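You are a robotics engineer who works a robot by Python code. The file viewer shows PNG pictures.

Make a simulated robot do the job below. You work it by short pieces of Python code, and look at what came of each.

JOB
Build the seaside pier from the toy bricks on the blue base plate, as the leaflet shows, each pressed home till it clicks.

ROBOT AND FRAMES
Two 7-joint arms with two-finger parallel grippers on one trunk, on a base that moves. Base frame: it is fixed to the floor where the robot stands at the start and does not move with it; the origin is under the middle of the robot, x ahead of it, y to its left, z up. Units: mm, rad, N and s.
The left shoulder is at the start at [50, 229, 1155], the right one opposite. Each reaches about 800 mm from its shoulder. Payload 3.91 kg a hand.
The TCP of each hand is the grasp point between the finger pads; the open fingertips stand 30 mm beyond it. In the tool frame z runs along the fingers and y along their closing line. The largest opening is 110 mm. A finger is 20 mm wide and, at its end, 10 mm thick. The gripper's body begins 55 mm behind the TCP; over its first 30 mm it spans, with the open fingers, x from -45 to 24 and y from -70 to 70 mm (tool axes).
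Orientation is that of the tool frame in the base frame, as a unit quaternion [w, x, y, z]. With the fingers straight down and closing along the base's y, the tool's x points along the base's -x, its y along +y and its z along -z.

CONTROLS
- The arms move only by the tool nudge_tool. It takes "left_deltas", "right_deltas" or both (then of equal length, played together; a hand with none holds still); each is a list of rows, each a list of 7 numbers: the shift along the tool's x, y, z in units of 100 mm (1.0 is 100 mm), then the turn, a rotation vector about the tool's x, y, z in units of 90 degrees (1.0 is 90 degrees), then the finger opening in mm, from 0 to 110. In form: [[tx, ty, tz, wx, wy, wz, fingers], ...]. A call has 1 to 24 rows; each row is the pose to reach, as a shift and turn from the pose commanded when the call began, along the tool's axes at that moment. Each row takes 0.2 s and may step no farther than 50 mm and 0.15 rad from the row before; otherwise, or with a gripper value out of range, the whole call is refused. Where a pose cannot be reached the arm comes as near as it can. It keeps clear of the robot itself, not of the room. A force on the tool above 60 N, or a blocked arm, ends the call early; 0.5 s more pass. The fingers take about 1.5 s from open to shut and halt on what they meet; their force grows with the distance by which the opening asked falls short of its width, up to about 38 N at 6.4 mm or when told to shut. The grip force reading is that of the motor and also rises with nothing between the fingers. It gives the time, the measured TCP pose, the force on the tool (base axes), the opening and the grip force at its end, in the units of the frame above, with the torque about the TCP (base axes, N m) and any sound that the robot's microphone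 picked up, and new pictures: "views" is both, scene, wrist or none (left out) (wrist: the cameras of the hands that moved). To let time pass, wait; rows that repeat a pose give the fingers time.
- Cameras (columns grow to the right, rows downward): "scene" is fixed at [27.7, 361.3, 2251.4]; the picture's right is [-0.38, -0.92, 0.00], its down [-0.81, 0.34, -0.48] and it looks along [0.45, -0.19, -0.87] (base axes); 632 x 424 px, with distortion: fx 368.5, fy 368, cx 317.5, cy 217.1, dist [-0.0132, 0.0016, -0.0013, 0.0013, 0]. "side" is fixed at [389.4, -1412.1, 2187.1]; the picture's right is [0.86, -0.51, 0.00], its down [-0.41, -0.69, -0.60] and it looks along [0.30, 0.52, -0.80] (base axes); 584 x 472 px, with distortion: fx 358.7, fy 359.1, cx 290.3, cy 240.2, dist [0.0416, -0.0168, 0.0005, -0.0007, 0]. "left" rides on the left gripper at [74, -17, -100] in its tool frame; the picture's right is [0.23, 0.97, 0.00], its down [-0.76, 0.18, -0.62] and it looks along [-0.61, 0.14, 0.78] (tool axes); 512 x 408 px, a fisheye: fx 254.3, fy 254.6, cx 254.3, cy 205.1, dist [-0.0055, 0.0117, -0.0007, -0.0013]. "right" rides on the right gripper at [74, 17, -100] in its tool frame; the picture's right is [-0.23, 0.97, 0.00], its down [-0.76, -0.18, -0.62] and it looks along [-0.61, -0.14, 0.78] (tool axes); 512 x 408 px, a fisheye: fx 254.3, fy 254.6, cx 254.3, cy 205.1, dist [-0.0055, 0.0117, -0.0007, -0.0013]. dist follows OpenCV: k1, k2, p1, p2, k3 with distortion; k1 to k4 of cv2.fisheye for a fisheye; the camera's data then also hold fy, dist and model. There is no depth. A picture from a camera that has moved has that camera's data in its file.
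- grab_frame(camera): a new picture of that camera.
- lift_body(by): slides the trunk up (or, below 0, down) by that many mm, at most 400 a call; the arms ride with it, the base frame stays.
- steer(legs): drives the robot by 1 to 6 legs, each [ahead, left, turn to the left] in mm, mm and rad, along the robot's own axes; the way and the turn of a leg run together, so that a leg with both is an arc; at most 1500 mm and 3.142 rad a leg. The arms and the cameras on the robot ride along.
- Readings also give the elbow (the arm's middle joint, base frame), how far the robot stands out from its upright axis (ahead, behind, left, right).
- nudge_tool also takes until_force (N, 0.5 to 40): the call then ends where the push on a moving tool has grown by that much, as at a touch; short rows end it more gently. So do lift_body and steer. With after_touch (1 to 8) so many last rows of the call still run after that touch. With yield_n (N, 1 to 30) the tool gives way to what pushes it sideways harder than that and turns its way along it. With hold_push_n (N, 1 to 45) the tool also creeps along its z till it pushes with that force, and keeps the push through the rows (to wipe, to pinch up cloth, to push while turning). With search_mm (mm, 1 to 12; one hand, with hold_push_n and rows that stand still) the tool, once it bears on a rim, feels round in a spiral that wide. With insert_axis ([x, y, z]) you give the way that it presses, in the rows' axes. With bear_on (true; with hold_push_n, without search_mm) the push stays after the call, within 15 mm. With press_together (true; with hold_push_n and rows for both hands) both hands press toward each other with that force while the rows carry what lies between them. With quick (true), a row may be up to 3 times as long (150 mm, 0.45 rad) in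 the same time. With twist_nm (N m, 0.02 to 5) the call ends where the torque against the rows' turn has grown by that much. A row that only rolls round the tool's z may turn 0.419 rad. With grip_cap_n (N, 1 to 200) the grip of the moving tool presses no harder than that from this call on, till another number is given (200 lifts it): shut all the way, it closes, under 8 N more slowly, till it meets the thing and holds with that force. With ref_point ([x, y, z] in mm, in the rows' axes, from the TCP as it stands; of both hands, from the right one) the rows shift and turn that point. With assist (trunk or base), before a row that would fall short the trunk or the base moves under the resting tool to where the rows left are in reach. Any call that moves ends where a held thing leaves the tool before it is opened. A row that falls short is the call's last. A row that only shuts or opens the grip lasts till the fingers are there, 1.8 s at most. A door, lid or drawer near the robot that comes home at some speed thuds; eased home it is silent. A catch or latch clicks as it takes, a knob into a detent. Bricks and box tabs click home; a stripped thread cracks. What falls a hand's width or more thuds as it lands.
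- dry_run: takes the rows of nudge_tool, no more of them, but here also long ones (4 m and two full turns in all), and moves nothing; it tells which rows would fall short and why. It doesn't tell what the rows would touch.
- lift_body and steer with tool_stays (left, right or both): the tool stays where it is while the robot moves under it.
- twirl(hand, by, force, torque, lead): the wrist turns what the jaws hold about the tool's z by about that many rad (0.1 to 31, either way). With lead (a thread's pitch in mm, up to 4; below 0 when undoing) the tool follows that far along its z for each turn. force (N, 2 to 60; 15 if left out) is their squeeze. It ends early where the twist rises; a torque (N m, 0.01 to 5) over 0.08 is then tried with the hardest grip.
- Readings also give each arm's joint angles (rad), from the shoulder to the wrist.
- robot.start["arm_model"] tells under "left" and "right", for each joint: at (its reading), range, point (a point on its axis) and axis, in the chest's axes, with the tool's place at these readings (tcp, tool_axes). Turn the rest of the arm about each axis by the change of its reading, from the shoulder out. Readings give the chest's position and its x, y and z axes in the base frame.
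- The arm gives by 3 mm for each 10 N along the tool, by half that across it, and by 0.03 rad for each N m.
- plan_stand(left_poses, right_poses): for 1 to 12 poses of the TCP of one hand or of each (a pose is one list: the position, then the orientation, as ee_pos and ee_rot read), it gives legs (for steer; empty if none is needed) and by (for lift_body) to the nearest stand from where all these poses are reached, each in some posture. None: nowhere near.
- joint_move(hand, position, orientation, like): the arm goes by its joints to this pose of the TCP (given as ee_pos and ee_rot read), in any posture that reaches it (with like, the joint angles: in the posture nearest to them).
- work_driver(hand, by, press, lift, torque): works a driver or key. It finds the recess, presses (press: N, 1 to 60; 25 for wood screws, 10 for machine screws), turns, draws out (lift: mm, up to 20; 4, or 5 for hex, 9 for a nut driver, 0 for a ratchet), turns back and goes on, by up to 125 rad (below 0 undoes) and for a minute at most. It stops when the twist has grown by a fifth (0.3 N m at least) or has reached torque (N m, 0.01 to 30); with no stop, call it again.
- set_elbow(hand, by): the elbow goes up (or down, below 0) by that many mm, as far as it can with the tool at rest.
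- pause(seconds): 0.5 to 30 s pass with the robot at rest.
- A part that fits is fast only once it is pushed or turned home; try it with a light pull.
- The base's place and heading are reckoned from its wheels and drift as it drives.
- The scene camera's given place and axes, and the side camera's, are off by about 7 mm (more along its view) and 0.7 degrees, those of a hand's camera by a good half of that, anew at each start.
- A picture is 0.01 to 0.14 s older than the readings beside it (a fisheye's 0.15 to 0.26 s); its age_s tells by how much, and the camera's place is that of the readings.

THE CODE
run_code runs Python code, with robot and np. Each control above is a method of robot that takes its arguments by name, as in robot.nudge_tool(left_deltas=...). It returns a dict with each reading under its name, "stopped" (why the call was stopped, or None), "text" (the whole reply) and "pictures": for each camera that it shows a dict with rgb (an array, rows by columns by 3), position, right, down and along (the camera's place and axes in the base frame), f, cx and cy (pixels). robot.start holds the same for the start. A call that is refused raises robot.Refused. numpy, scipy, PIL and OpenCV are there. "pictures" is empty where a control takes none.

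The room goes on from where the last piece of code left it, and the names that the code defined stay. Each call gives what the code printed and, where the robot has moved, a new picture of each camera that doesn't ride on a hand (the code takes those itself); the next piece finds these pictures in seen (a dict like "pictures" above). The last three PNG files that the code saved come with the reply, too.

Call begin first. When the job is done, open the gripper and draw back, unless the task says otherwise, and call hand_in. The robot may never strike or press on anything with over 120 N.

Request:
begin()

```text
The code runs in /workdir/runs/start0.
time_s: 0.0
left_ee_pos: [293.4, 380.3, 1140.5]
left_ee_rot: [0.001, -0.001, 1.0, 0.0]
left_contact_force: [0.3, 0.3, 0.7]
left_torque: [0.0, 0.02, 0.01]
left_grip_width: 109.9
left_grasp_force: 0.0
left_joint angles: [0.33, 1.997, 0.056, 2.108, 2.129, -1.689, 0.513]
left_elbow: [29.2, 511.5, 1282.1]
right_ee_pos: [412.2, 63.3, 1071.9]
right_ee_rot: [0.0, 0.0, 1.0, 0.0]
right_contact_force: [0.1, -0.3, 0.4]
right_torque: [-0.03, -0.01, 0.03]
right_grip_width: 110.0
right_grasp_force: 0.1
right_joint angles: [1.627, 0.033, -1.295, 1.48, 1.602, -1.852, 1.459]
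right_elbow: [360.1, -218.4, 1178.2]
trunk travel left (down, up): [-375.0, 128.0]
robot x, y, heading: [1.5, -1.0, 0.002]
stands out: [457.0, 295.0, 583.0, 295.0]
chest position: [-0.2, -0.7, 1154.3]
chest axes: [[1.0, 0.0, 0.0], [0.0, 1.0, 0.0], [0.0, 0.0, 1.0]]
at 0 s; pictures: scene, side
```

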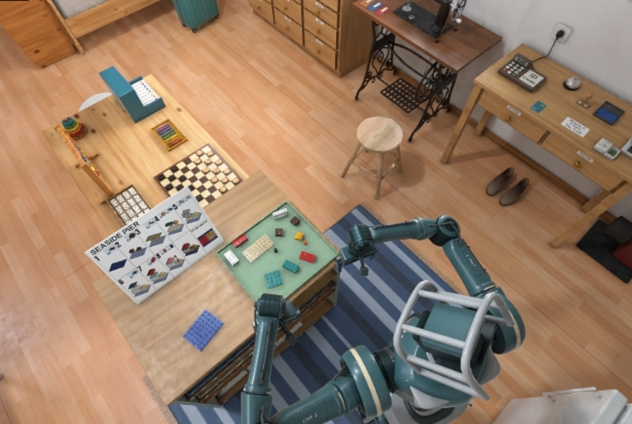

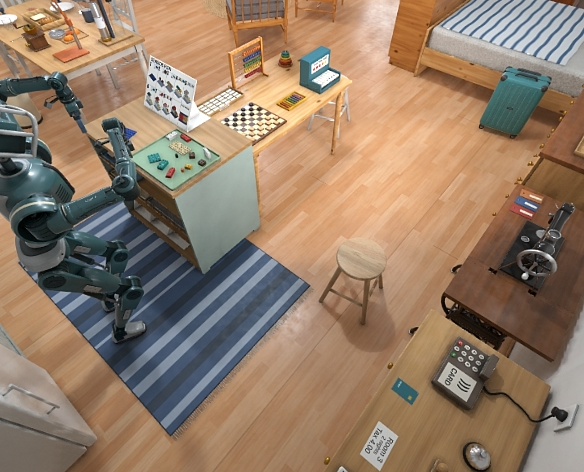

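```python
import numpy as np, cv2, json, time
from PIL import Image
s=robot.start
print(s.keys())
print(s['arm_model'])
for k,p in s['pictures'].items():
    print(k,{a:(b if a!='rgb' else b.shape) for a,b in p.items()})
def save(p,name,crop=None,z=1):
    im=p['rgb'] if isinstance(p,dict) else p
    if crop: im=im[crop[1]:crop[3],crop[0]:crop[2]]
    if z!=1: im=cv2.resize(im,None,fx=z,fy=z,interpolation=cv2.INTER_CUBIC)
    Image.fromarray(im).save(name)
save(s['pictures']['scene'],'a.png',(70,170,360,380),4)
l=robot.grab_frame(camera='left'); r=robot.grab_frame(camera='right')
print(l.keys())
print(l['text'])
save(l['pictures']['left'],'l.png',z=2);save(r['pictures']['right'],'r.png',z=2)
print({a:(b if a!='rgb' else b.shape) for a,b in l['pictures']['left'].items()})
```

```text
dict_keys(['stopped', 'text', 'time_s', 'left_ee_pos', 'left_ee_rot', 'left_contact_force', 'left_torque', 'left_grip_width', 'left_grasp_force', 'left_joint angles', 'left_elbow', 'right_ee_pos', 'right_ee_rot', 'right_contact_force', 'right_torque', 'right_grip_width', 'right_grasp_force', 'right_joint angles', 'right_elbow', 'trunk travel left (down, up)', 'robot x, y, heading', 'stands out', 'chest position', 'chest axes', 'pictures', 'arm_model'])
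{'left': {'at': [0.33022, 1.99631, 0.05655, 2.10871, 2.12843, -1.69018, 0.5133], 'range': [[-1.15192, 2.96706], [-0.40143, 2.56563], [-2.56563, 2.56563], [0.03491, 2.51327], [-2.86234, 2.86234], [-2.00713, 2.00713], [-3.00197, 3.00197]], 'point': [[50.0, 164.6, 0.0], [50.0, 229.0, 0.0], [37.6, 313.7, 36.3], [27.1, 510.9, 128.5], [117.3, 479.6, 150.5], [293.9, 380.3, 174.9], [293.9, 380.3, 119.9]], 'axis': [[0.0, -1.0, 0.0], [0.946, 0.0, 0.3243], [0.1338, -0.9109, -0.3904], [0.3483, 0.4121, -0.8419], [-0.8653, 0.4867, -0.1198], [-0.4902, -0.8716, -0.0009], [-0.001, -0.0004, 1.0]], 'slides': [False, False, False, False, False, False, False], 'tcp': [294.1, 380.4, -15.1], 'tool_axes': [[-1.0, -0.001, -0.001], [-0.001, 1.0, 0.0004], [0.001, 0.0004, -1.0]]}, 'right': {'at': [1.62595, 0.03281, -1.29521, 1.48021, 1.60221, -1.85179, 1.45944], 'range': [[-1.15192, 2.96706], [-0.40143, 2.56563], [-2.56563, 2.56563], [0.03491, 2.51327], [-2.86234, 2.86234], [-2.00713, 2.00713], [-3.00197, 3.00197]], 'point': [[50.0, -164.6, 0.0], [50.0, -229.0, 0.0], [142.8, -232.1, 5.1], [359.7, -219.9, 22.6], [389.8, -130.7, 49.8], [411.6, 64.1, 106.4], [411.6, 64.1, 51.4]], 'axis': [[0.0, -1.0, 0.0], [0.0552, 0.0, -0.9985], [0.9979, -0.0328, 0.0551], [-0.062, -0.272, 0.9603], [0.1068, 0.9548, 0.2773], [0.9938, -0.1111, 0.0], [0.0, 0.0, -1.0]], 'slides': [False, False, False, False, False, False, False], 'tcp': [411.6, 64.1, -83.6], 'tool_axes': [[-1.0, 0.0001, 0.0], [0.0001, 1.0, 0.0], [0.0, 0.0, -1.0]]}}
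scene {'position': array([  27.7,  361.3, 2251.4]), 'right': array([-0.3835, -0.9236,  0.    ]), 'down': array([-0.8077,  0.3353, -0.485 ]), 'along': array([ 0.448 , -0.186 , -0.8745]), 'f': 368.5, 'cx': 317.5, 'cy': 217.1, 'fy': 368.0, 'dist': array([-0.0132,  0.0016, -0.0013,  0.0013,  0.    ]), 'model': 'radial', 'age_s': 0.063, 'rgb': (424, 632, 3)}
right {'position': array([ 337.4,   81.4, 1172.8]), 'right': array([0.2272, 0.9738, 0.0012]), 'down': array([ 0.762 , -0.1786,  0.6225]), 'along': array([ 0.6065, -0.1405, -0.7826]), 'f': 254.3, 'cx': 254.3, 'cy': 205.1, 'fy': 254.6, 'dist': array([-0.0055,  0.0117, -0.0007, -0.0013]), 'model': 'fisheye', 'age_s': 0.229, 'rgb': (408, 512, 3)}
left {'position': array([ 219.6,  362.7, 1241.3]), 'right': array([-0.229 ,  0.9734,  0.0016]), 'down': array([0.761 , 0.178 , 0.6239]), 'along': array([ 0.6071,  0.144 , -0.7815]), 'f': 254.3, 'cx': 254.3, 'cy': 205.1, 'fy': 254.6, 'dist': array([-0.0055,  0.0117, -0.0007, -0.0013]), 'model': 'fisheye', 'age_s': 0.211, 'rgb': (408, 512, 3)}
side {'position': array([  389.4, -1412.1,  2187.1]), 'right': array([ 0.8628, -0.5055,  0.    ]), 'down': array([-0.4053, -0.6917, -0.5978]), 'along': array([ 0.3022,  0.5158, -0.8017]), 'f': 358.7, 'cx': 290.3, 'cy': 240.2, 'fy': 359.1, 'dist': array([ 0.0416, -0.0168,  0.0005, -0.0007,  0.    ]), 'model': 'radial', 'age_s': 0.073, 'rgb': (472, 584, 3)}
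dict_keys(['stopped', 'text', 'taken', 'pictures'])
taken
{'position': array([ 219.6,  362.7, 1241.3]), 'right': array([-0.229 ,  0.9734,  0.0016]), 'down': array([0.761 , 0.178 , 0.6239]), 'along': array([ 0.6071,  0.144 , -0.7815]), 'f': 254.3, 'cx': 254.3, 'cy': 205.1, 'fy': 254.6, 'dist': array([-0.0055,  0.0117, -0.0007, -0.0013]), 'model': 'fisheye', 'age_s': 0.211, 'rgb': (408, 512, 3)}
at 0 s; pictures: a.png, l.png, r.png
```

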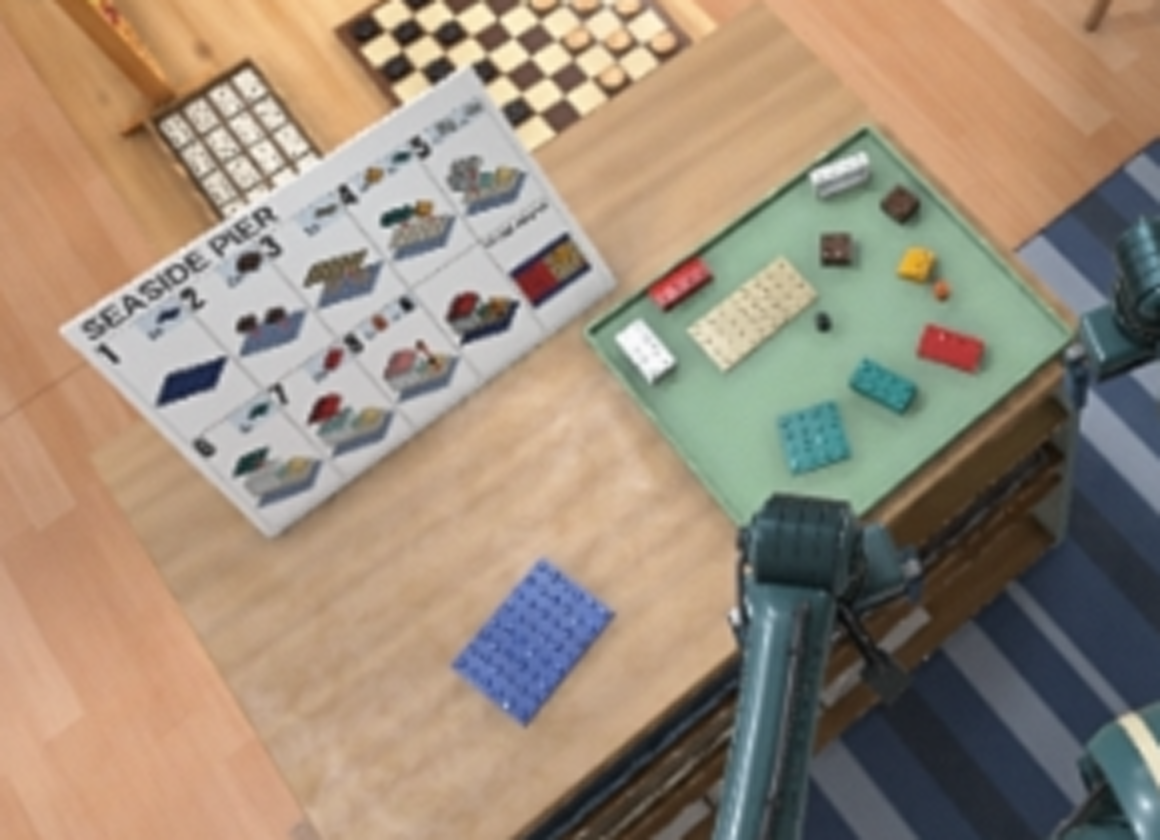

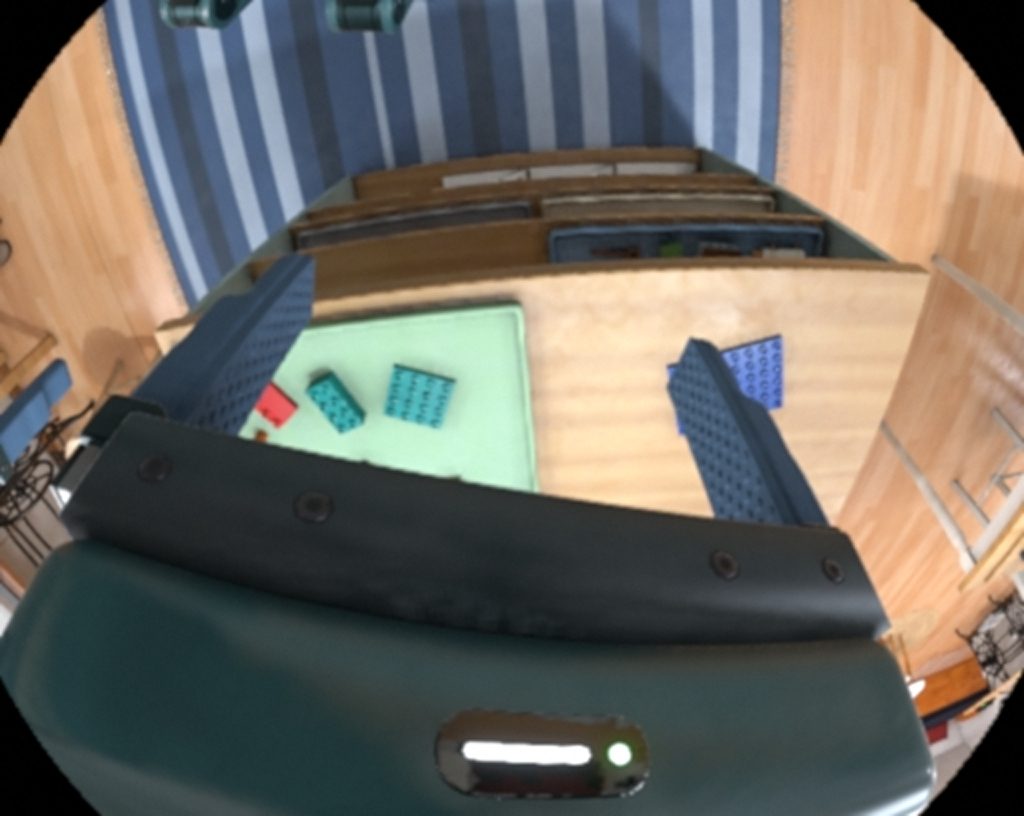

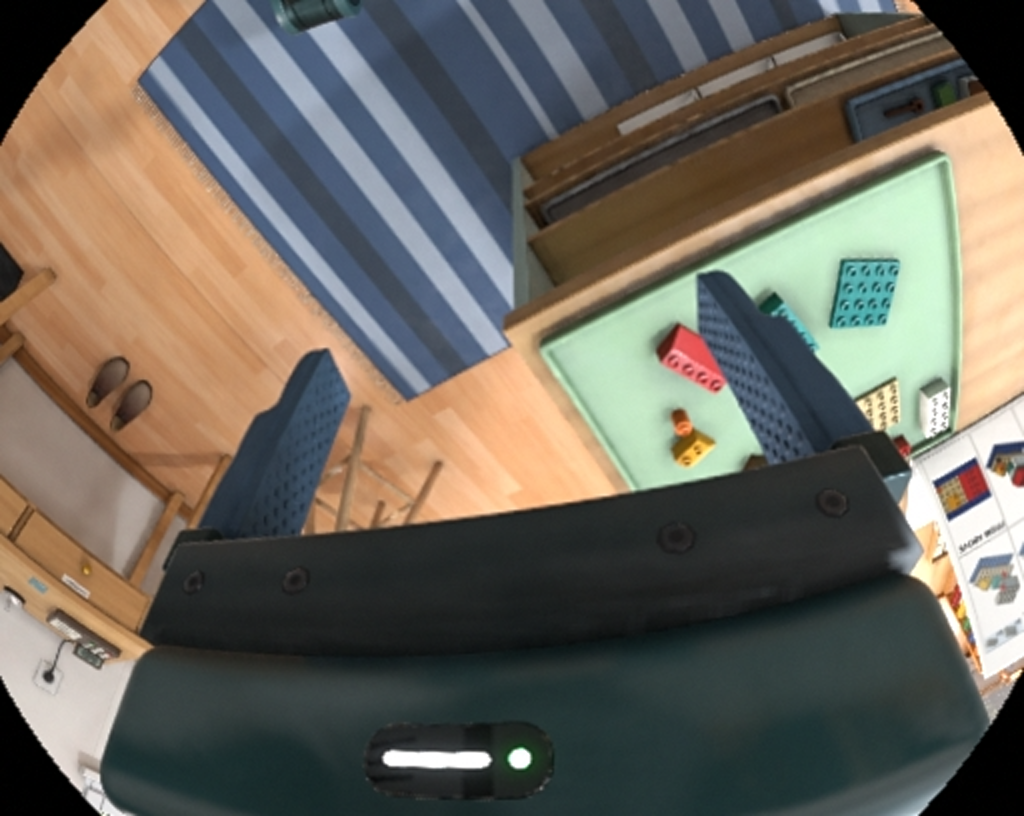

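```python
from scipy.spatial.transform import Rotation as Rot
def Kof(p): return np.array([[p['f'],0,p['cx']],[0,p['fy'],p['cy']],[0,0,1.]])
def Rcam(p):
    M=np.array([p['right'],p['down'],p['along']]).T
    u,_,vt=np.linalg.svd(M); return u@vt
def rays(p,uv):
    uv=np.array(uv,float).reshape(-1,1,2)
    if p['model']=='fisheye':
        x=(uv[:,0,0]-p['cx'])/p['f']; y=(uv[:,0,1]-p['cy'])/p['fy']
        td=np.hypot(x,y); t=td.copy(); k=p['dist']
        for i in range(20):
            t=td/(1+k[0]*t**2+k[1]*t**4+k[2]*t**6+k[3]*t**8)
        s_=np.sin(t)/np.maximum(td,1e-9)
        d=np.stack([x*s_,y*s_,np.cos(t)],1)
    else:
        n=cv2.undistortPoints(uv,Kof(p),np.array(p['dist']))[:,0]
        d=np.c_[n,np.ones(len(n))]; d/=np.linalg.norm(d,axis=1)[:,None]
    return d@Rcam(p).T
def proj(p,X):
    X=np.array(X,float).reshape(-1,3)
    c=(X-p['position'])@Rcam(p)
    if p['model']=='fisheye':
        r=np.hypot(c[:,0],c[:,1]); t=np.arctan2(r,c[:,2]); k=p['dist']
        td=t*(1+k[0]*t**2+k[1]*t**4+k[2]*t**6+k[3]*t**8)
        s_=td/np.maximum(r,1e-9)
        return np.stack([p['f']*c[:,0]*s_+p['cx'],p['fy']*c[:,1]*s_+p['cy']],1)
    return cv2.projectPoints(c,np.zeros(3),np.zeros(3),Kof(p),np.array(p['dist']))[0][:,0]
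def onz(p,uv,z):
    d=rays(p,uv); t=(z-p['position'][2])/d[:,2]
    return p['position']+d*t[:,None]
def tri(obs):
    A=np.zeros((3,3));b=np.zeros(3);ds=[]
    for p,uv in obs:
        d=rays(p,[uv])[0];M=np.eye(3)-np.outer(d,d);A+=M;b+=M@p['position'];ds.append((M,p['position']))
    X=np.linalg.solve(A,b)
    return X,[round(float(np.linalg.norm(M@(X-o))),1) for M,o in ds]
np.set_printoptions(precision=2,suppress=True,linewidth=160)
S=s['pictures']['scene'];SD=s['pictures']['side'];L=l['pictures']['left'];R=r['pictures']['right']
sc=lambda x,y:(70+(x+.5)/4-.5,170+(y+.5)/4-.5)
h=lambda x,y:((x+.5)/2-.5,(y+.5)/2-.5)
print('teal plate',tri([(S,sc(814,437)),(L,h(420,396)),(R,h(866,292))]))
print('teal plate',tri([(L,h(420,396)),(R,h(866,292))]))
print('orange',tri([(S,sc(941,290)),(L,h(261,436)),(R,h(681,420))]))
save(SD,'a.png',(60,40,270,220),5)
```

```text
teal plate (array([547.25, 342.08, 834.27]), [13.4, 8.2, 6.2])
teal plate (array([541.  , 345.93, 833.75]), [2.2, 2.2])
orange (array([655.05, 161.87, 827.15]), [11.2, 7.1, 9.2])
at 0 s; pictures: a.png
```

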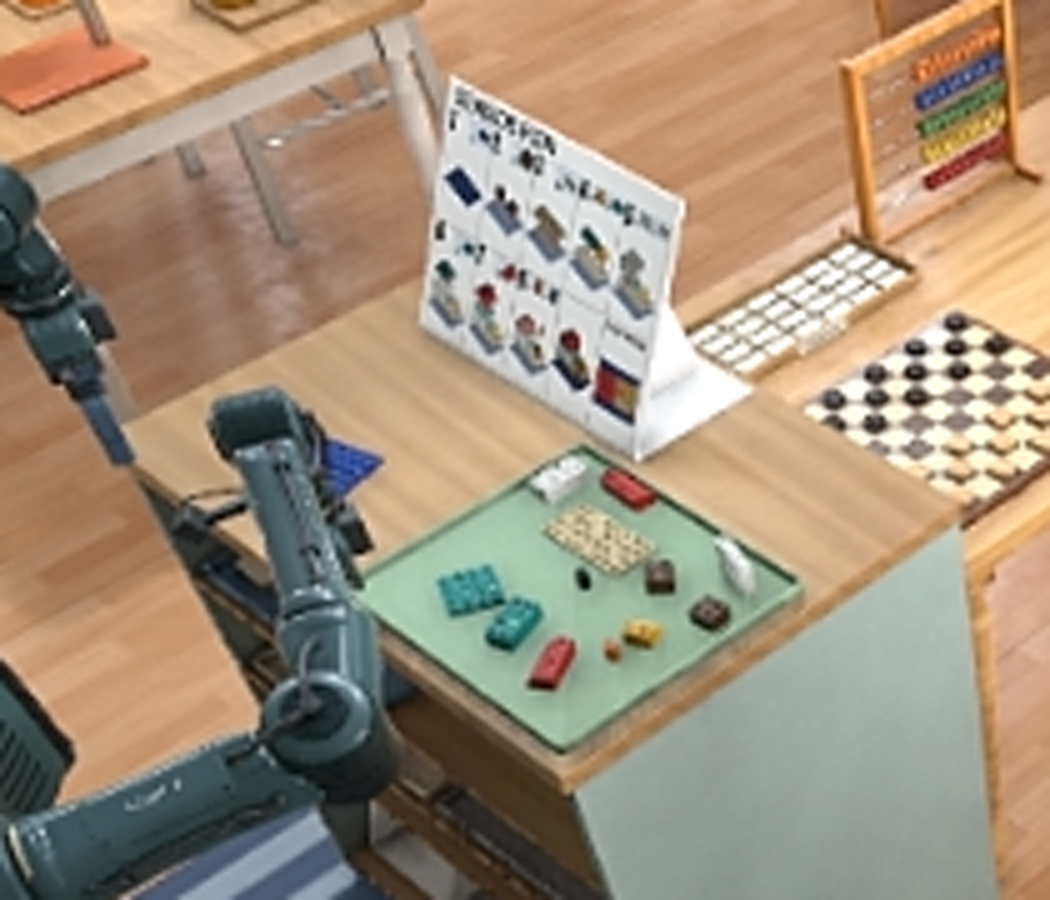

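```python
sd=lambda x,y:(60+(x+.5)/5-.5,40+(y+.5)/5-.5)
print('leaf TL',tri([(S,sc(60,328)),(SD,sd(452,75))]))
print('leaf TR',tri([(S,sc(470,67)),(SD,sd(686,203))]))
print('leaf BL',tri([(S,sc(270,538)),(SD,sd(420,325))]))
print('leaf BR',tri([(S,sc(617,285)),(SD,sd(638,460))]))
print('tray',tri([(S,sc(585,332)),(SD,sd(586,447))]),tri([(S,sc(868,124)),(SD,sd(803,583))]),tri([(S,sc(1075,335)),(SD,sd(565,750))]))
z=825
print('plate',onz(S,[sc(543,560),sc(614,613),sc(525,724),sc(454,665)],z))
print('desk S',onz(S,[(93,284),(166,404),(261,171),(339,256)],z))
print('desk L',onz(L,[h(160,330),h(928,272)],z), onz(R,[h(505,322)],z))
print('plate L',onz(L,[h(781,337),h(782,406),h(668,366),h(680,432)],z))
```

```text
leaf TL (array([ 777.96,  893.91, 1114.76]), [8.1, 8.1])
leaf TR (array([ 918.  ,  516.66, 1101.46]), [6.3, 6.3])
leaf BL (array([641.35, 848.88, 857.08]), [11.4, 11.4])
leaf BR (array([782.75, 469.36, 844.47]), [9.8, 9.8])
tray (array([737.29, 513.32, 852.69]), [11.3, 11.3]) (array([861.3 , 157.61, 853.34]), [11.1, 11.1]) (array([544.64,  47.13, 845.49]), [10.8, 10.8])
plate [[544.43 620.08 825.  ]
 [468.46 569.8  825.  ]
 [401.16 673.78 825.  ]
 [478.82 722.88 825.  ]]
desk S [[ 819.87 1016.85  825.  ]
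 [ 273.04  830.07  825.  ]
 [1093.46  210.08  825.  ]
 [ 551.8    46.36  825.  ]]
desk L [[520.1   41.44 825.  ]
 [248.67 842.83 825.  ]] [[520.81  35.79 825.  ]]
plate L [[383.57 691.77 825.  ]
 [464.51 744.46 825.  ]
 [449.95 582.96 825.  ]
 [528.93 634.51 825.  ]]
at 0 s; pictures: none, as the robot has not moved
```

```python
save(SD,'a.png',(0,150,230,380),4)
print(tri([(L,h(200,26)),(R,h(320,22))]),tri([(L,h(365,30)),(R,h(320,22))]))
print(onz(SD,[(143,327),(115,340),(128,290)],0))
for zz in (400,500,600): print(zz,onz(L,[h(200,26),h(365,30)],zz),onz(SD,[(143,288)],zz))
state=dict(s)
def upd(r):
    global state
    for k,v in r.items():
        if k!='pictures': state[k]=v
    return r
def q2R(q): return Rot.from_quat([q[1],q[2],q[3],q[0]]).as_matrix()
def R2q(Rm):
    q=Rot.from_matrix(Rm).as_quat(); return [float(q[3]),float(q[0]),float(q[1]),float(q[2])]
def pose(hand): return np.array(state[hand+'_ee_pos'],float),q2R(state[hand+'_ee_rot'])
def Rz(a): return Rot.from_rotvec([0,0,a]).as_matrix()
def Ry(a): return Rot.from_rotvec([0,a,0]).as_matrix()
def Rx(a): return Rot.from_rotvec([a,0,0]).as_matrix()
RD=np.diag([-1.,1,-1])
def down(yaw,pitch=0): return Rz(yaw)@Ry(-pitch)@RD   # pitch>0: fingers lean forward
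print(down(0,0.5)[:,2])
n_=np.array([0.947,0.32,0]);v_=np.array([-0.32,0.947,0])
def UV(u,v,z=0): return n_*u+v_*v+np.array([0,0,z])
print(robot.plan_stand(right_poses=[list(UV(u,v,850))+R2q(down(0.326)) for u,v in [(840,-100),(840,200),(600,-100),(647,478)]]))
print(robot.plan_stand(left_poses=[list(UV(u,v,850))+R2q(down(0.326)) for u,v in [(840,-100),(840,200),(600,-100),(647,478)]]))
```

```text
(array([ 193.85, -145.38,  440.47]), [2.8, 2.8]) (array([230.86,  85.83, 739.32]), [136.0, 136.0])
[[  51.95 -125.42    0.  ]
 [-121.17 -121.32    0.  ]
 [  42.4   190.06    0.  ]]
400 [[ 195.02 -169.19  400.  ]
 [ 194.89  130.48  400.  ]] [[ 180.8  -132.69  400.  ]]
500 [[ 197.94 -105.97  500.  ]
 [ 197.83  158.09  500.  ]] [[ 192.48 -204.28  500.  ]]
600 [[200.86 -42.75 600.  ]
 [200.76 185.69 600.  ]] [[ 204.15 -275.87  600.  ]]
[ 0.48  0.   -0.88]
{'stopped': None, 'text': 'legs: [[150.0, 150.0, 0.0], [0.0, 0.0, 1.571]]\nby: 0.0', 'legs': [[150.0, 150.0, 0.0], [0.0, 0.0, 1.571]], 'by': 0.0, 'pictures': {}}
{'stopped': None, 'text': 'legs: [[150.0, 75.0, 0.0], [0.0, 0.0, -0.524]]\nby: -100.0', 'legs': [[150.0, 75.0, 0.0], [0.0, 0.0, -0.524]], 'by': -100.0, 'pictures': {}}
at 0 s; pictures: scene, side, a.png
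```

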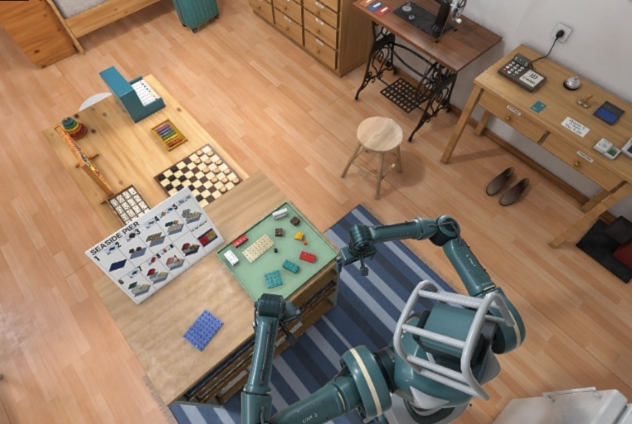

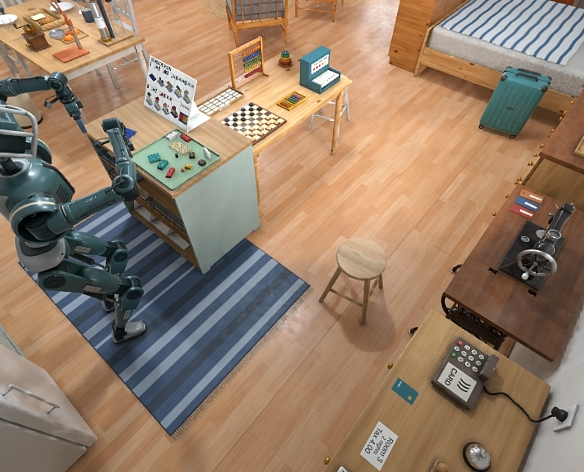

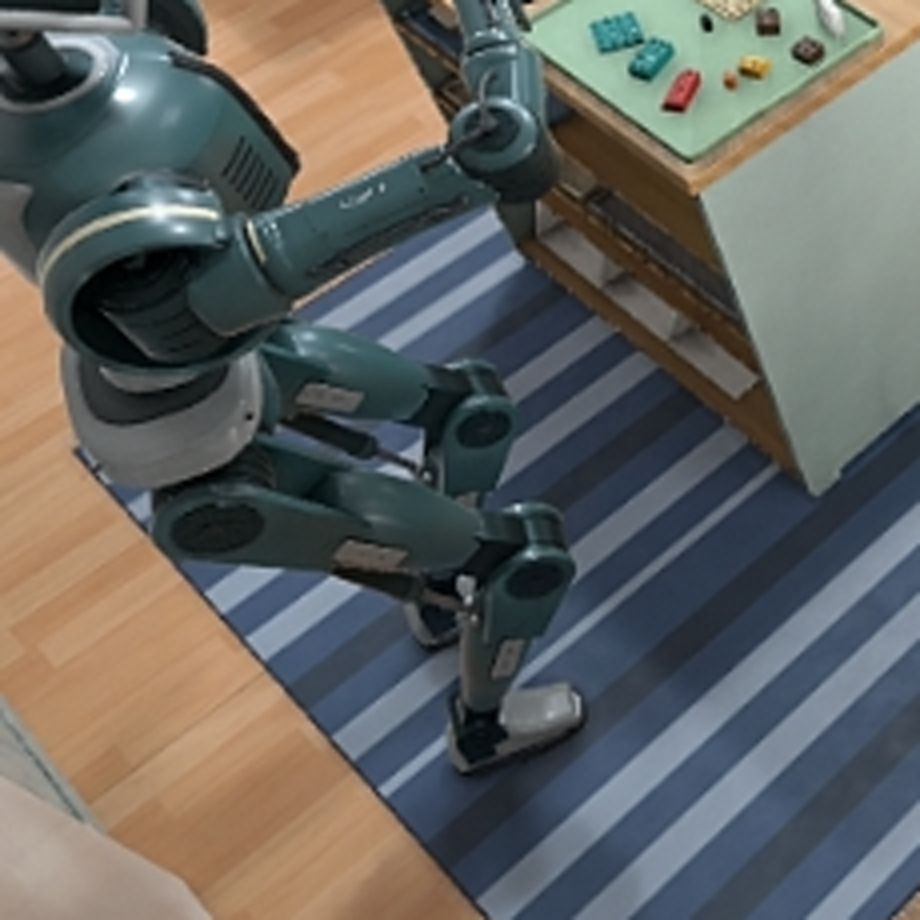

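```python
print('table leg',onz(L,[h(935,262),h(885,425)],0),onz(SD,[(118,88),(148,85)],0))
```

```text
table leg [[ 263.64 1802.67    0.  ]
 [ 914.69 2060.46    0.  ]] [[ 639.97 2727.56    0.  ]
 [ 939.19 2628.22    0.  ]]
at 0 s; pictures: none, as the robot has not moved
```

```python
r=upd(robot.steer(legs=[[0,300,0],[0,0,0.326],[90,115,0]]))
print(r['text'])
l=robot.grab_frame(camera='left'); r=robot.grab_frame(camera='right')
L=l['pictures']['left'];R=r['pictures']['right']
save(L,'l.png',z=2);save(R,'r.png',z=2)
```

```text
time_s: 5.6
left_ee_pos: [206.4, 877.9, 1139.7]
left_ee_rot: [0.001, -0.161, 0.987, 0.0]
left_contact_force: [-0.4, -0.7, 0.1]
left_torque: [0.03, 0.01, -0.01]
left_grip_width: 109.9
left_grasp_force: 0.2
left_joint angles: [0.33, 1.997, 0.056, 2.108, 2.129, -1.689, 0.513]
left_elbow: [-86.3, 914.9, 1280.8]
right_ee_pos: [416.7, 615.3, 1071.6]
right_ee_rot: [0.001, -0.161, 0.987, 0.0]
right_contact_force: [0.0, 0.1, -0.5]
right_torque: [0.0, -0.01, 0.03]
right_grip_width: 110.0
right_grasp_force: 0.2
right_joint angles: [1.627, 0.033, -1.295, 1.48, 1.602, -1.852, 1.459]
right_elbow: [458.7, 326.3, 1178.5]
trunk travel left (down, up): [-375.0, 128.0]
robot x, y, heading: [49.4, 423.2, 0.323]
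stands out: [456.0, 295.0, 583.0, 295.0]
chest position: [48.0, 422.5, 1154.9]
chest axes: [[0.9486, 0.3166, 0.0004], [-0.3166, 0.9486, 0.0004], [-0.0002, -0.0005, 1.0]]
at 6 s; pictures: scene, side, l.png, r.png
```

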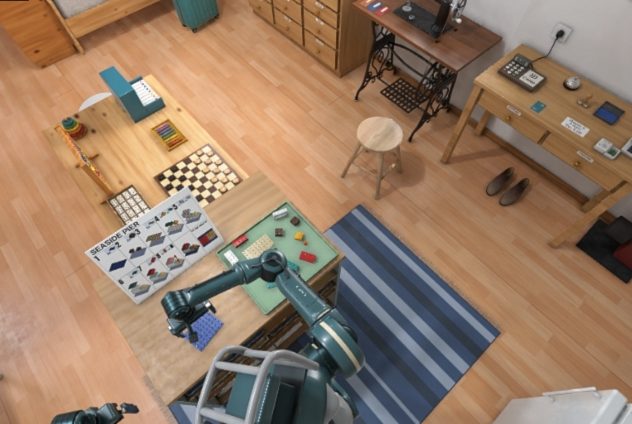

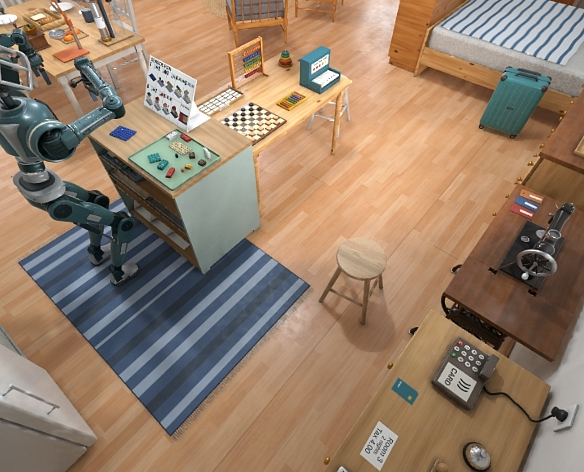

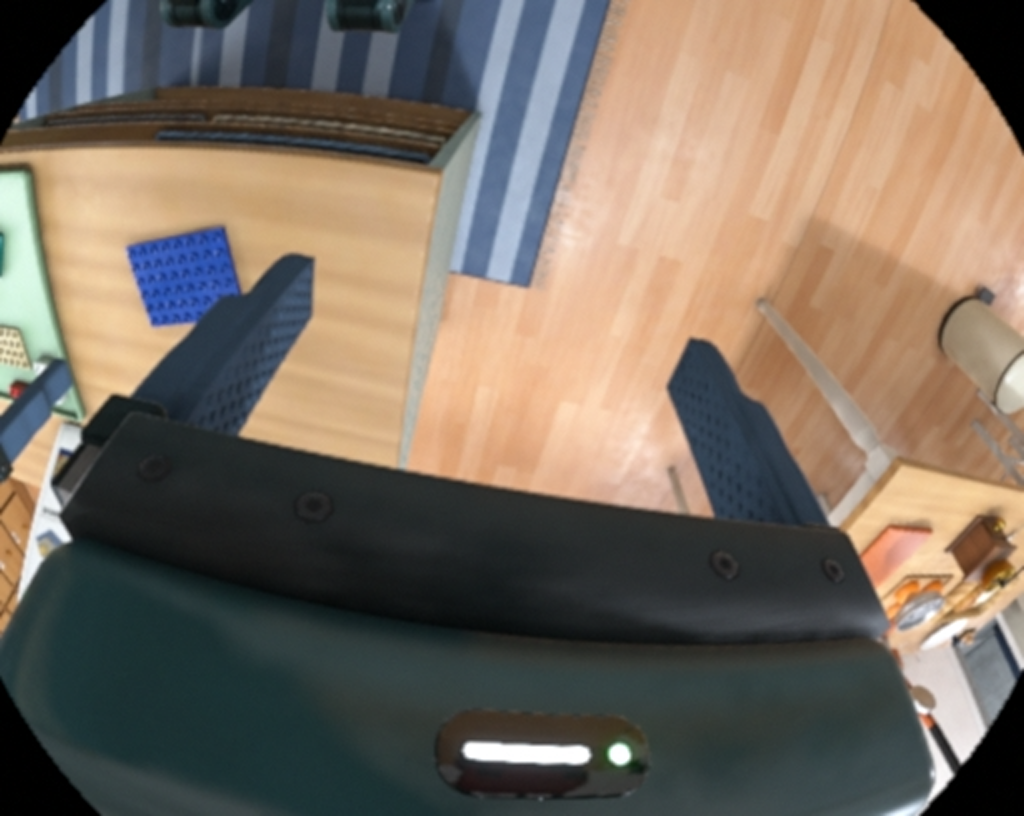

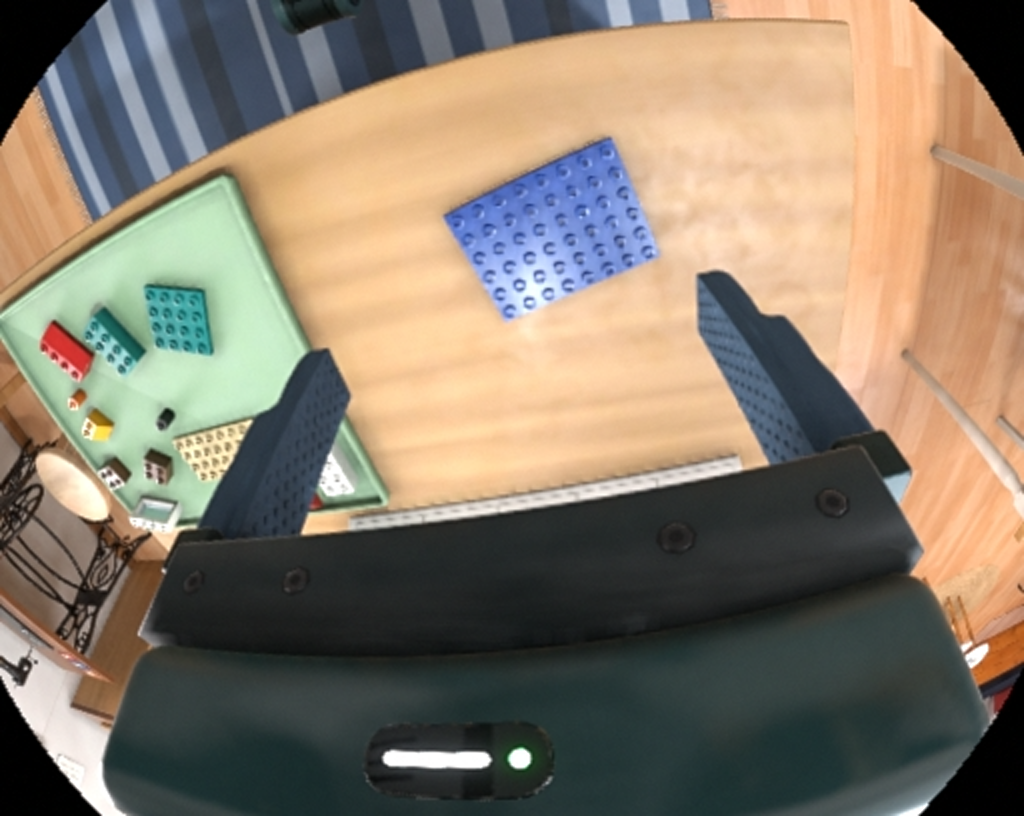

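```python
GR={'left':110.,'right':110.}
def mkrows(p0,R0,p1,R1,g,step=40,astep=0.12,g0=None):
    dp=R0.T@(np.array(p1)-p0); w=Rot.from_matrix(R0.T@R1).as_rotvec()
    n=int(max(1,np.ceil(np.linalg.norm(dp)/step),np.ceil(np.linalg.norm(w)/astep)))
    return [[float(x) for x in np.r_[dp*(i/n)/100,w*(i/n)/(np.pi/2),g]] for i in range(1,n+1)]
def move(hand,p,Rm=None,g=None,step=40,astep=0.12,check=True,**kw):
    if g is not None: GR[hand]=float(g)
    for it in range(6):
        p0,R0=pose(hand)
        R1=R0 if Rm is None else Rm
        rows=mkrows(p0,R0,p,R1,GR[hand],step,astep)
        part=rows[:24]
        if check:
            d=robot.dry_run(**{hand+'_deltas':part})
            if it==0 and check=='v': print(d['text'])
            if 'short' in d['text'] and 'no row' not in d['text'].lower():
                print('DRY:',d['text']); return None
        r=upd(robot.nudge_tool(**{hand+'_deltas':part},views='none',**kw))
        if r['stopped']: print('STOPPED',r['stopped']); break
        if len(rows)<=24: break
    return r
def grab(c): return robot.grab_frame(camera=c)['pictures'][c]
CAM={'right':np.array([74,17,-100.]),'left':np.array([74,-17,-100.])}
def leafpt(a,b): # a: 0..1 left->right, b: 0..1 top->bottom
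    TL=np.array([778,894,1112.]);TR=np.array([915,513,1105.]);BL=np.array([641,849,852.]);BR=np.array([780,469,846.])
    return (TL*(1-a)+TR*a)*(1-b)+(BL*(1-a)+BR*a)*b
H=0.326
def leafview(a,b,d,pitch=0.75,yaw=H,hand='right',off=0.28):
    Rm=down(yaw,pitch)
    vd=Rm@np.array([-np.sin(off),0,np.cos(off)])
    c=leafpt(a,b)-vd*d
    return c-Rm@CAM[hand],Rm
p,Rm=leafview(0.5,0.5,300)
print(p,pose('right')[0])
p0,R0=pose('right')
print(robot.dry_run(right_deltas=mkrows(p0,R0,p,Rm,110)))
```

```text
[ 656.17  621.95 1110.47] [ 416.7  615.3 1071.6]
{'stopped': None, 'text': 'every row is in reach', 'every row is in reach': '', 'pictures': {}}
at 6 s; pictures: scene, side
```

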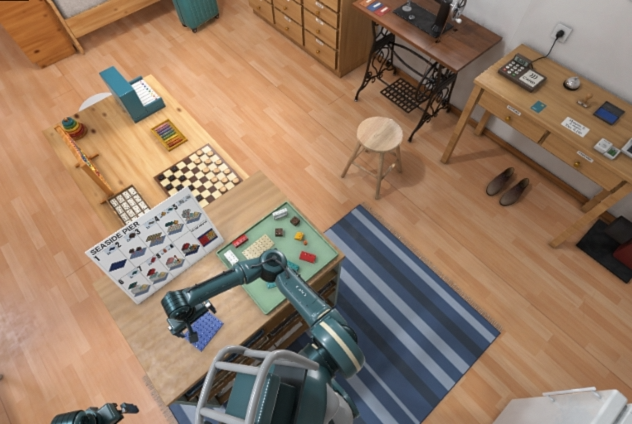

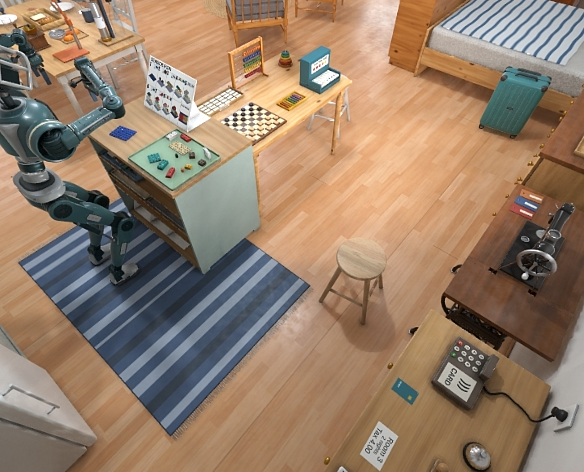

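```python
def move(hand,p,Rm=None,g=None,step=40,astep=0.12,check=True,**kw):
    if g is not None: GR[hand]=float(g)
    for it in range(6):
        p0,R0=pose(hand)
        R1=R0 if Rm is None else Rm
        rows=mkrows(p0,R0,p,R1,GR[hand],step,astep)
        part=rows[:24]
        if check:
            d=robot.dry_run(**{hand+'_deltas':part})
            if 'every row is in reach' not in d['text']:
                raise RuntimeError('DRY: '+d['text'])
        r=upd(robot.nudge_tool(**{hand+'_deltas':part},views='none',**kw))
        if r['stopped']:
            print('STOPPED',r['stopped'])
            if 'until_force' not in kw: raise RuntimeError(r['text'])
            break
        if len(rows)<=24: break
    return r
def still(c):
    upd(robot.pause(seconds=0.5)); return grab(c)
def warp(p,O,ex,ey,w,hh,res):
    xs,ys=np.meshgrid(np.arange(0,w,res),np.arange(0,hh,res))
    X=O+xs[...,None]*ex+ys[...,None]*ey
    uv=proj(p,X.reshape(-1,3)).reshape(xs.shape+(2,)).astype(np.float32)
    return cv2.remap(p['rgb'],uv[...,0],uv[...,1],cv2.INTER_CUBIC)
r=move('right',p,Rm)
print(r['text'])
LF0=still('right')
Image.fromarray(cv2.resize(LF0['rgb'][::-1,::-1],None,fx=2.5,fy=2.5,interpolation=cv2.INTER_CUBIC)).save('r.png')
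```

```text
time_s: 7.5
left_ee_pos: [207.4, 877.9, 1139.4]
left_ee_rot: [0.001, -0.161, 0.987, 0.0]
left_contact_force: [0.1, 0.2, -0.8]
left_torque: [-0.04, -0.01, 0.0]
left_grip_width: 109.9
left_grasp_force: 0.1
left_joint angles: [0.33, 1.997, 0.058, 2.108, 2.129, -1.691, 0.513]
left_elbow: [-86.3, 914.9, 1280.8]
right_ee_pos: [656.0, 620.6, 1109.8]
right_ee_rot: [0.362, -0.151, 0.918, 0.057]
right_contact_force: [0.4, 0.3, 0.1]
right_torque: [0.02, 0.0, 0.02]
right_grip_width: 110.0
right_grasp_force: 0.1
right_joint angles: [1.717, 0.162, -1.485, 1.237, 1.009, -1.367, 1.105]
right_elbow: [467.5, 290.8, 1202.6]
right joints allow a turn about the tool's z of: [2.618, -4.189]
trunk travel left (down, up): [-375.0, 128.0]
robot x, y, heading: [49.6, 423.6, 0.323]
stands out: [668.0, 295.0, 583.0, 322.0]
chest position: [48.1, 423.4, 1153.9]
chest axes: [[0.9485, 0.3166, 0.0], [-0.3166, 0.9485, 0.0], [0.0, 0.0, 1.0]]
at 8 s; pictures: scene, side, r.png
```

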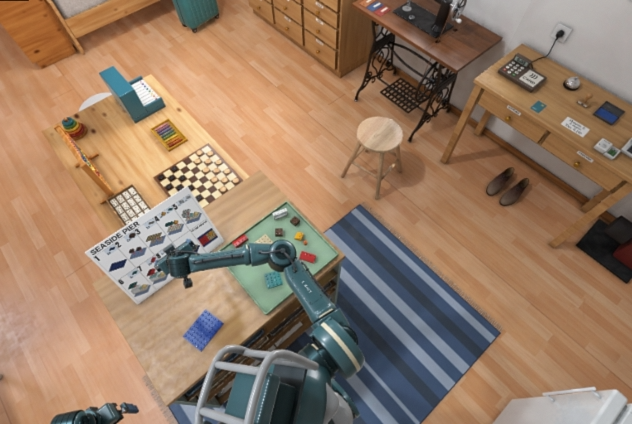

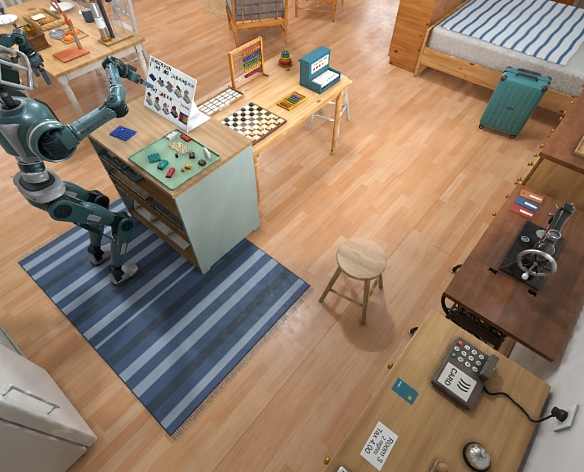

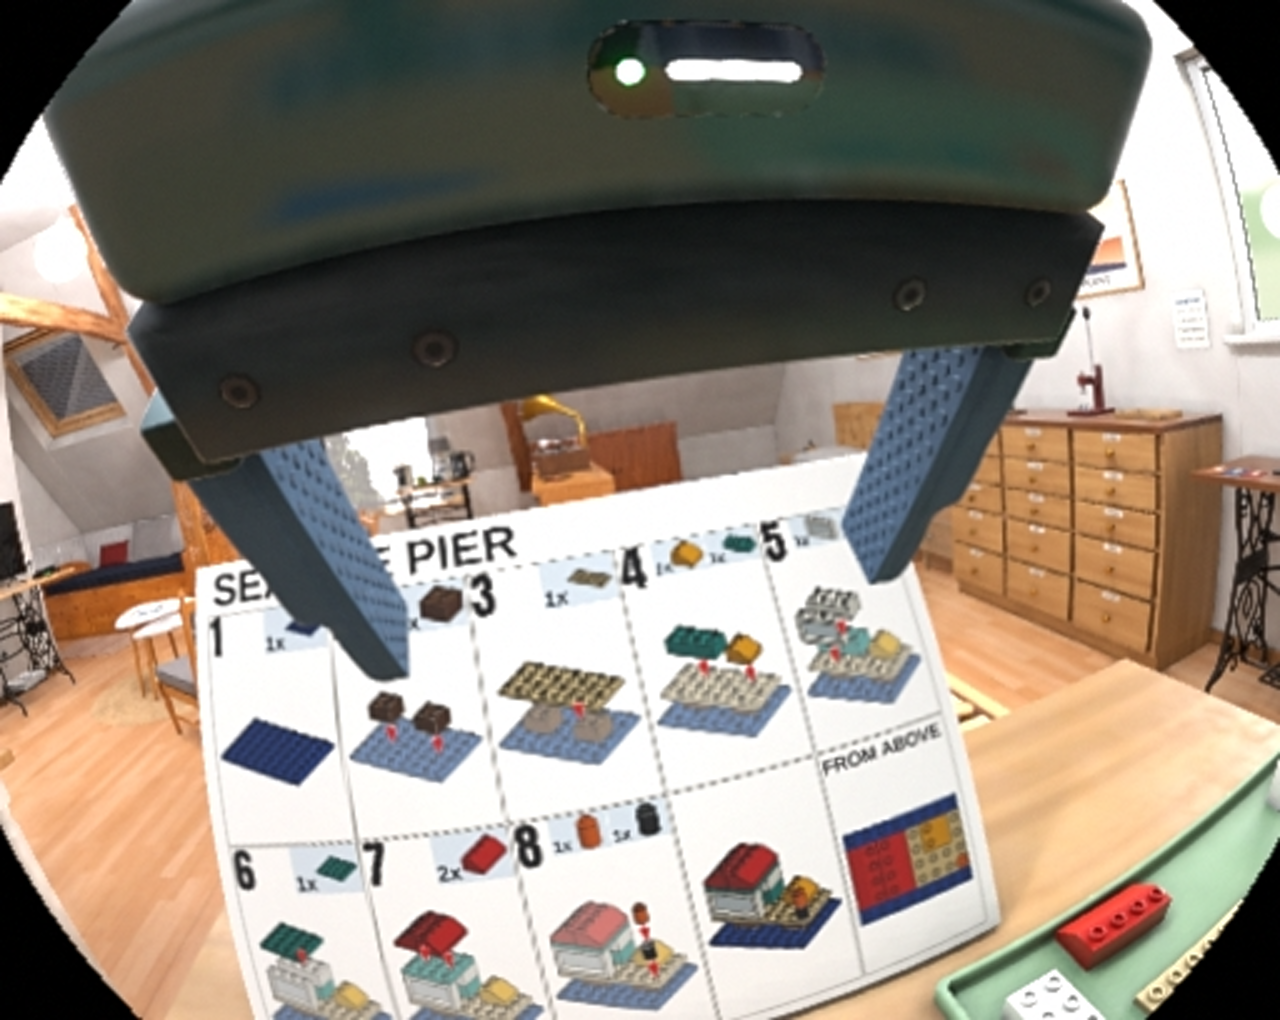

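```python
def showflip(p,name,z=2.5,crop=None):
    im=np.ascontiguousarray(p['rgb'][::-1,::-1])
    if crop: im=im[crop[1]:crop[3],crop[0]:crop[2]]
    Image.fromarray(cv2.resize(im,None,fx=z,fy=z,interpolation=cv2.INTER_CUBIC)).save(name)
def fl(x,y,z=2.5): return (511-((x+.5)/z-.5),407-((y+.5)/z-.5))
p,Rm=leafview(0.4,0.45,230,off=0.3)
move('right',p,Rm)
LF1=still('right'); showflip(LF1,'r.png')
```

```text
at 10 s; pictures: scene, side, r.png
```

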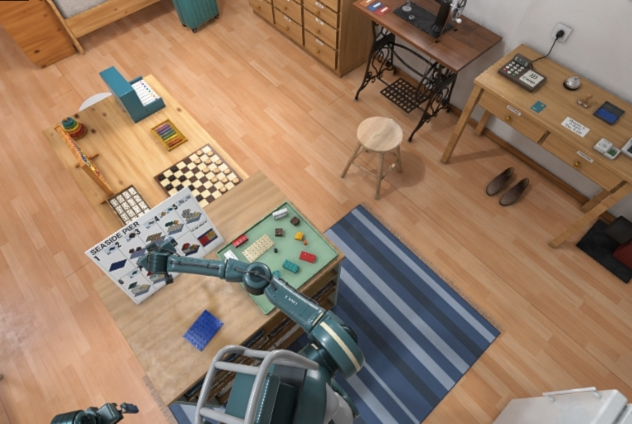

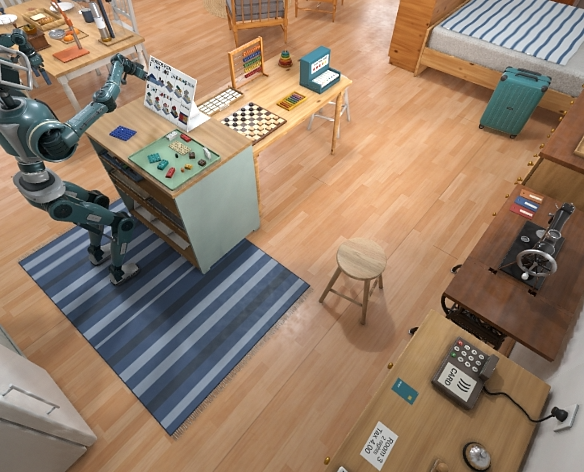

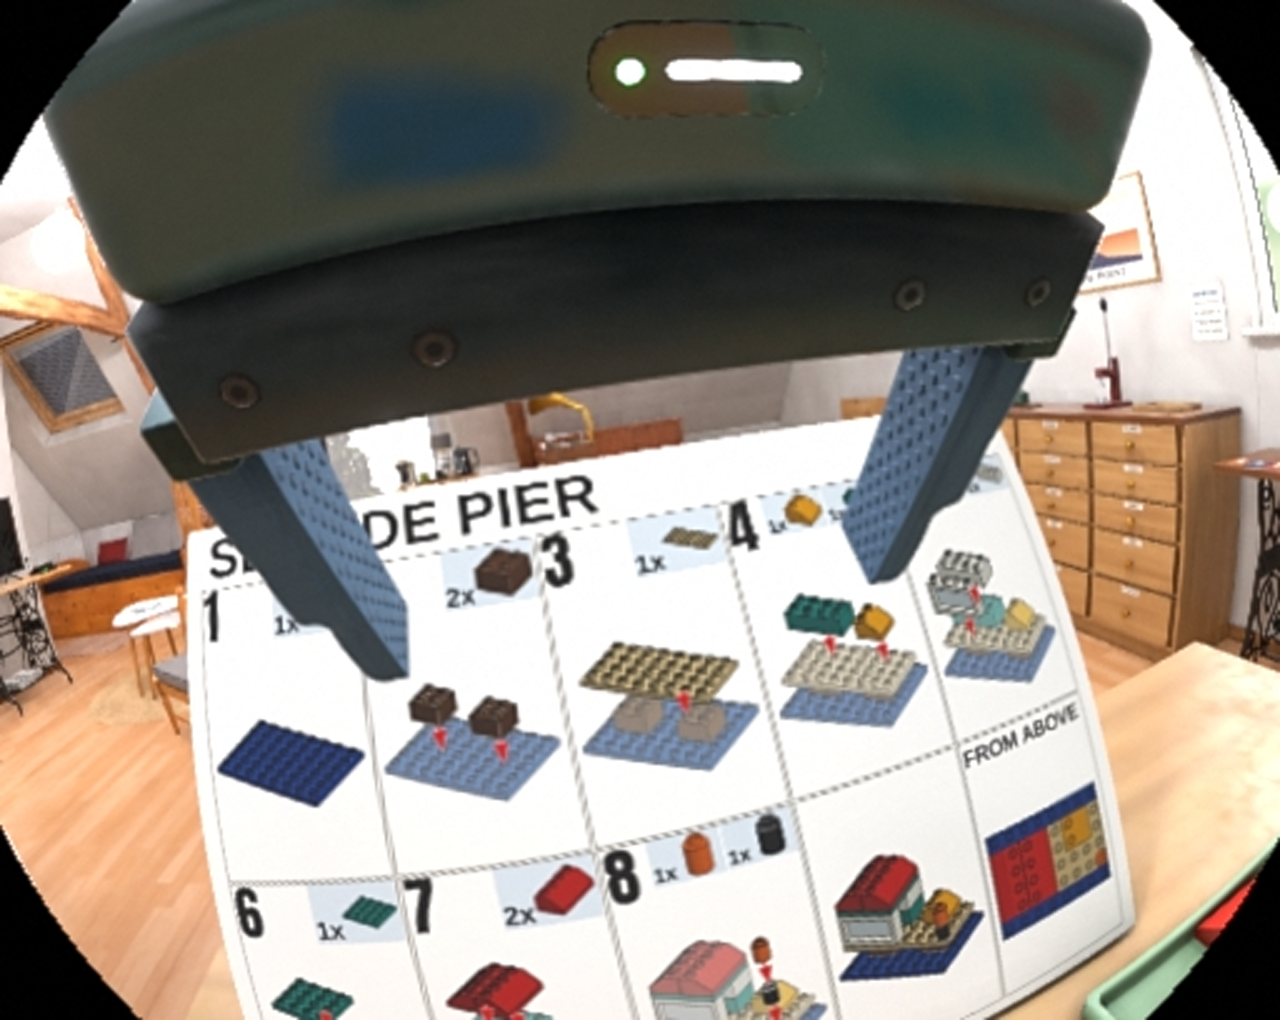

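```python
sift=cv2.SIFT_create()
def feats(p):
    g=cv2.cvtColor(cv2.resize(p['rgb'],None,fx=2,fy=2,interpolation=cv2.INTER_CUBIC),cv2.COLOR_RGB2GRAY)
    k,d=sift.detectAndCompute(g,None)
    return (np.array([x.pt for x in k])+.5)/2-.5,d
def match(a,b):
    ka,da=feats(a);kb,db=feats(b)
    m=cv2.BFMatcher().knnMatch(da,db,k=2)
    m=[x for x,y in m if x.distance<0.7*y.distance]
    return ka[[x.queryIdx for x in m]],kb[[x.trainIdx for x in m]]
A,B=match(LF0,LF1)
X=[]
for a,b in zip(A,B):
    if np.linalg.norm(a-b)<3: continue
    x,e=tri([(LF0,a),(LF1,b)])
    if max(e)<1.5 and np.linalg.norm(x-leafpt(.5,.5))<250: X.append(x)
X=np.array(X);print(len(X))
for it in range(4):
    c=X.mean(0);nn=np.linalg.svd(X-c)[2][2]; e=(X-c)@nn; X=X[abs(e)<2*e.std()]
if nn[2]<0: nn=-nn
print(c,nn,e.std(),len(X),(leafpt(.5,.5)-c)@nn)
LC,LN=c,nn
def onpl(p,uv,c,n):
    d=rays(p,uv); t=((c-p['position'])@n)/(d@n); return p['position']+d*t[:,None]
print(onpl(LF0,[fl(197,568),fl(1000,928)],LC,LN))
```

```text
273
[802.11 654.03 951.22] [-0.82 -0.28  0.5 ] 1.5009472910670896 210 25.310985177714265
[[ 793.15  918.84 1087.73]
 [ 785.28  473.46  820.31]]
at 10 s; pictures: none, as the robot has not moved
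```

```python
LO=np.array([793.15,918.84,1087.73])
lex=np.cross([0,0,1],LN); lex/=np.linalg.norm(lex); ley=np.cross(lex,LN)
print(lex,ley,(np.array([785.28,473.46,820.31])-LO)@np.array([lex,ley]).T)
def lview(a,b,d=160,pitch=1.0,yaw=H,off=0.25,hand='right'):
    Rm=down(yaw,pitch)
    vd=Rm@np.array([-np.sin(off),0,np.cos(off)])
    c=LO+lex*a+ley*b-vd*d/abs(vd@LN)
    p=c-Rm@CAM[hand]
    tips=[p+Rm@np.array([x,y,30]) for x in(-10,10) for y in (-65,65)]
    cl=min((t-LC)@LN for t in tips)
    assert cl>18,cl
    return p,Rm
LV={}
def lshot(k,a,b,**kw):
    p,Rm=lview(a,b,**kw)
    move('right',p,Rm,step=25)
    LV[k]=still('right')
    return LV[k]
def lw(k,a,b,w=100,hh=130,res=0.125): return warp(LV[k],LO+lex*(a-w/2)+ley*(b-hh/2),lex,ley,w,hh,res)
Image.fromarray(warp(LF1,LO-lex*10-ley*10,lex,ley,445,320,0.35)).save('a.png')
for a in (128,212,295,378):
    p,Rm=lview(a,110); p0,R0=pose('right')
    print(a,p,robot.dry_run(right_deltas=mkrows(p0,R0,p,Rm,110))['text'])
```

```text
[ 0.33 -0.94  0.  ] [-0.47 -0.16 -0.87] [418.27 308.21]
128 [ 759.66  754.03 1052.  ] right hand would fall short: row 2, 3 (row 2: joint 2 at its end (1 is at the shoulder); short by 28.0 mm and 0.07 rad; no clear posture reaches the last pose from here; it does with the base 100.0 mm ahead and 0.0 to the left; with assist the robot looks for a place from which the rows are in reach)
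212 [ 787.15  674.65 1052.  ] right hand would fall short: row 3 (row 3: the arm is stretched; short by 9.0 mm and 0.017 rad; no clear posture reaches the last pose from here; it does with the base 100.0 mm ahead and 0.0 to the left; with assist the robot looks for a place from which the rows are in reach)
295 [ 814.32  596.23 1052.  ] every row is in reach
378 [ 841.49  517.8  1052.  ] every row is in reach
at 10 s; pictures: scene, side, a.png
```

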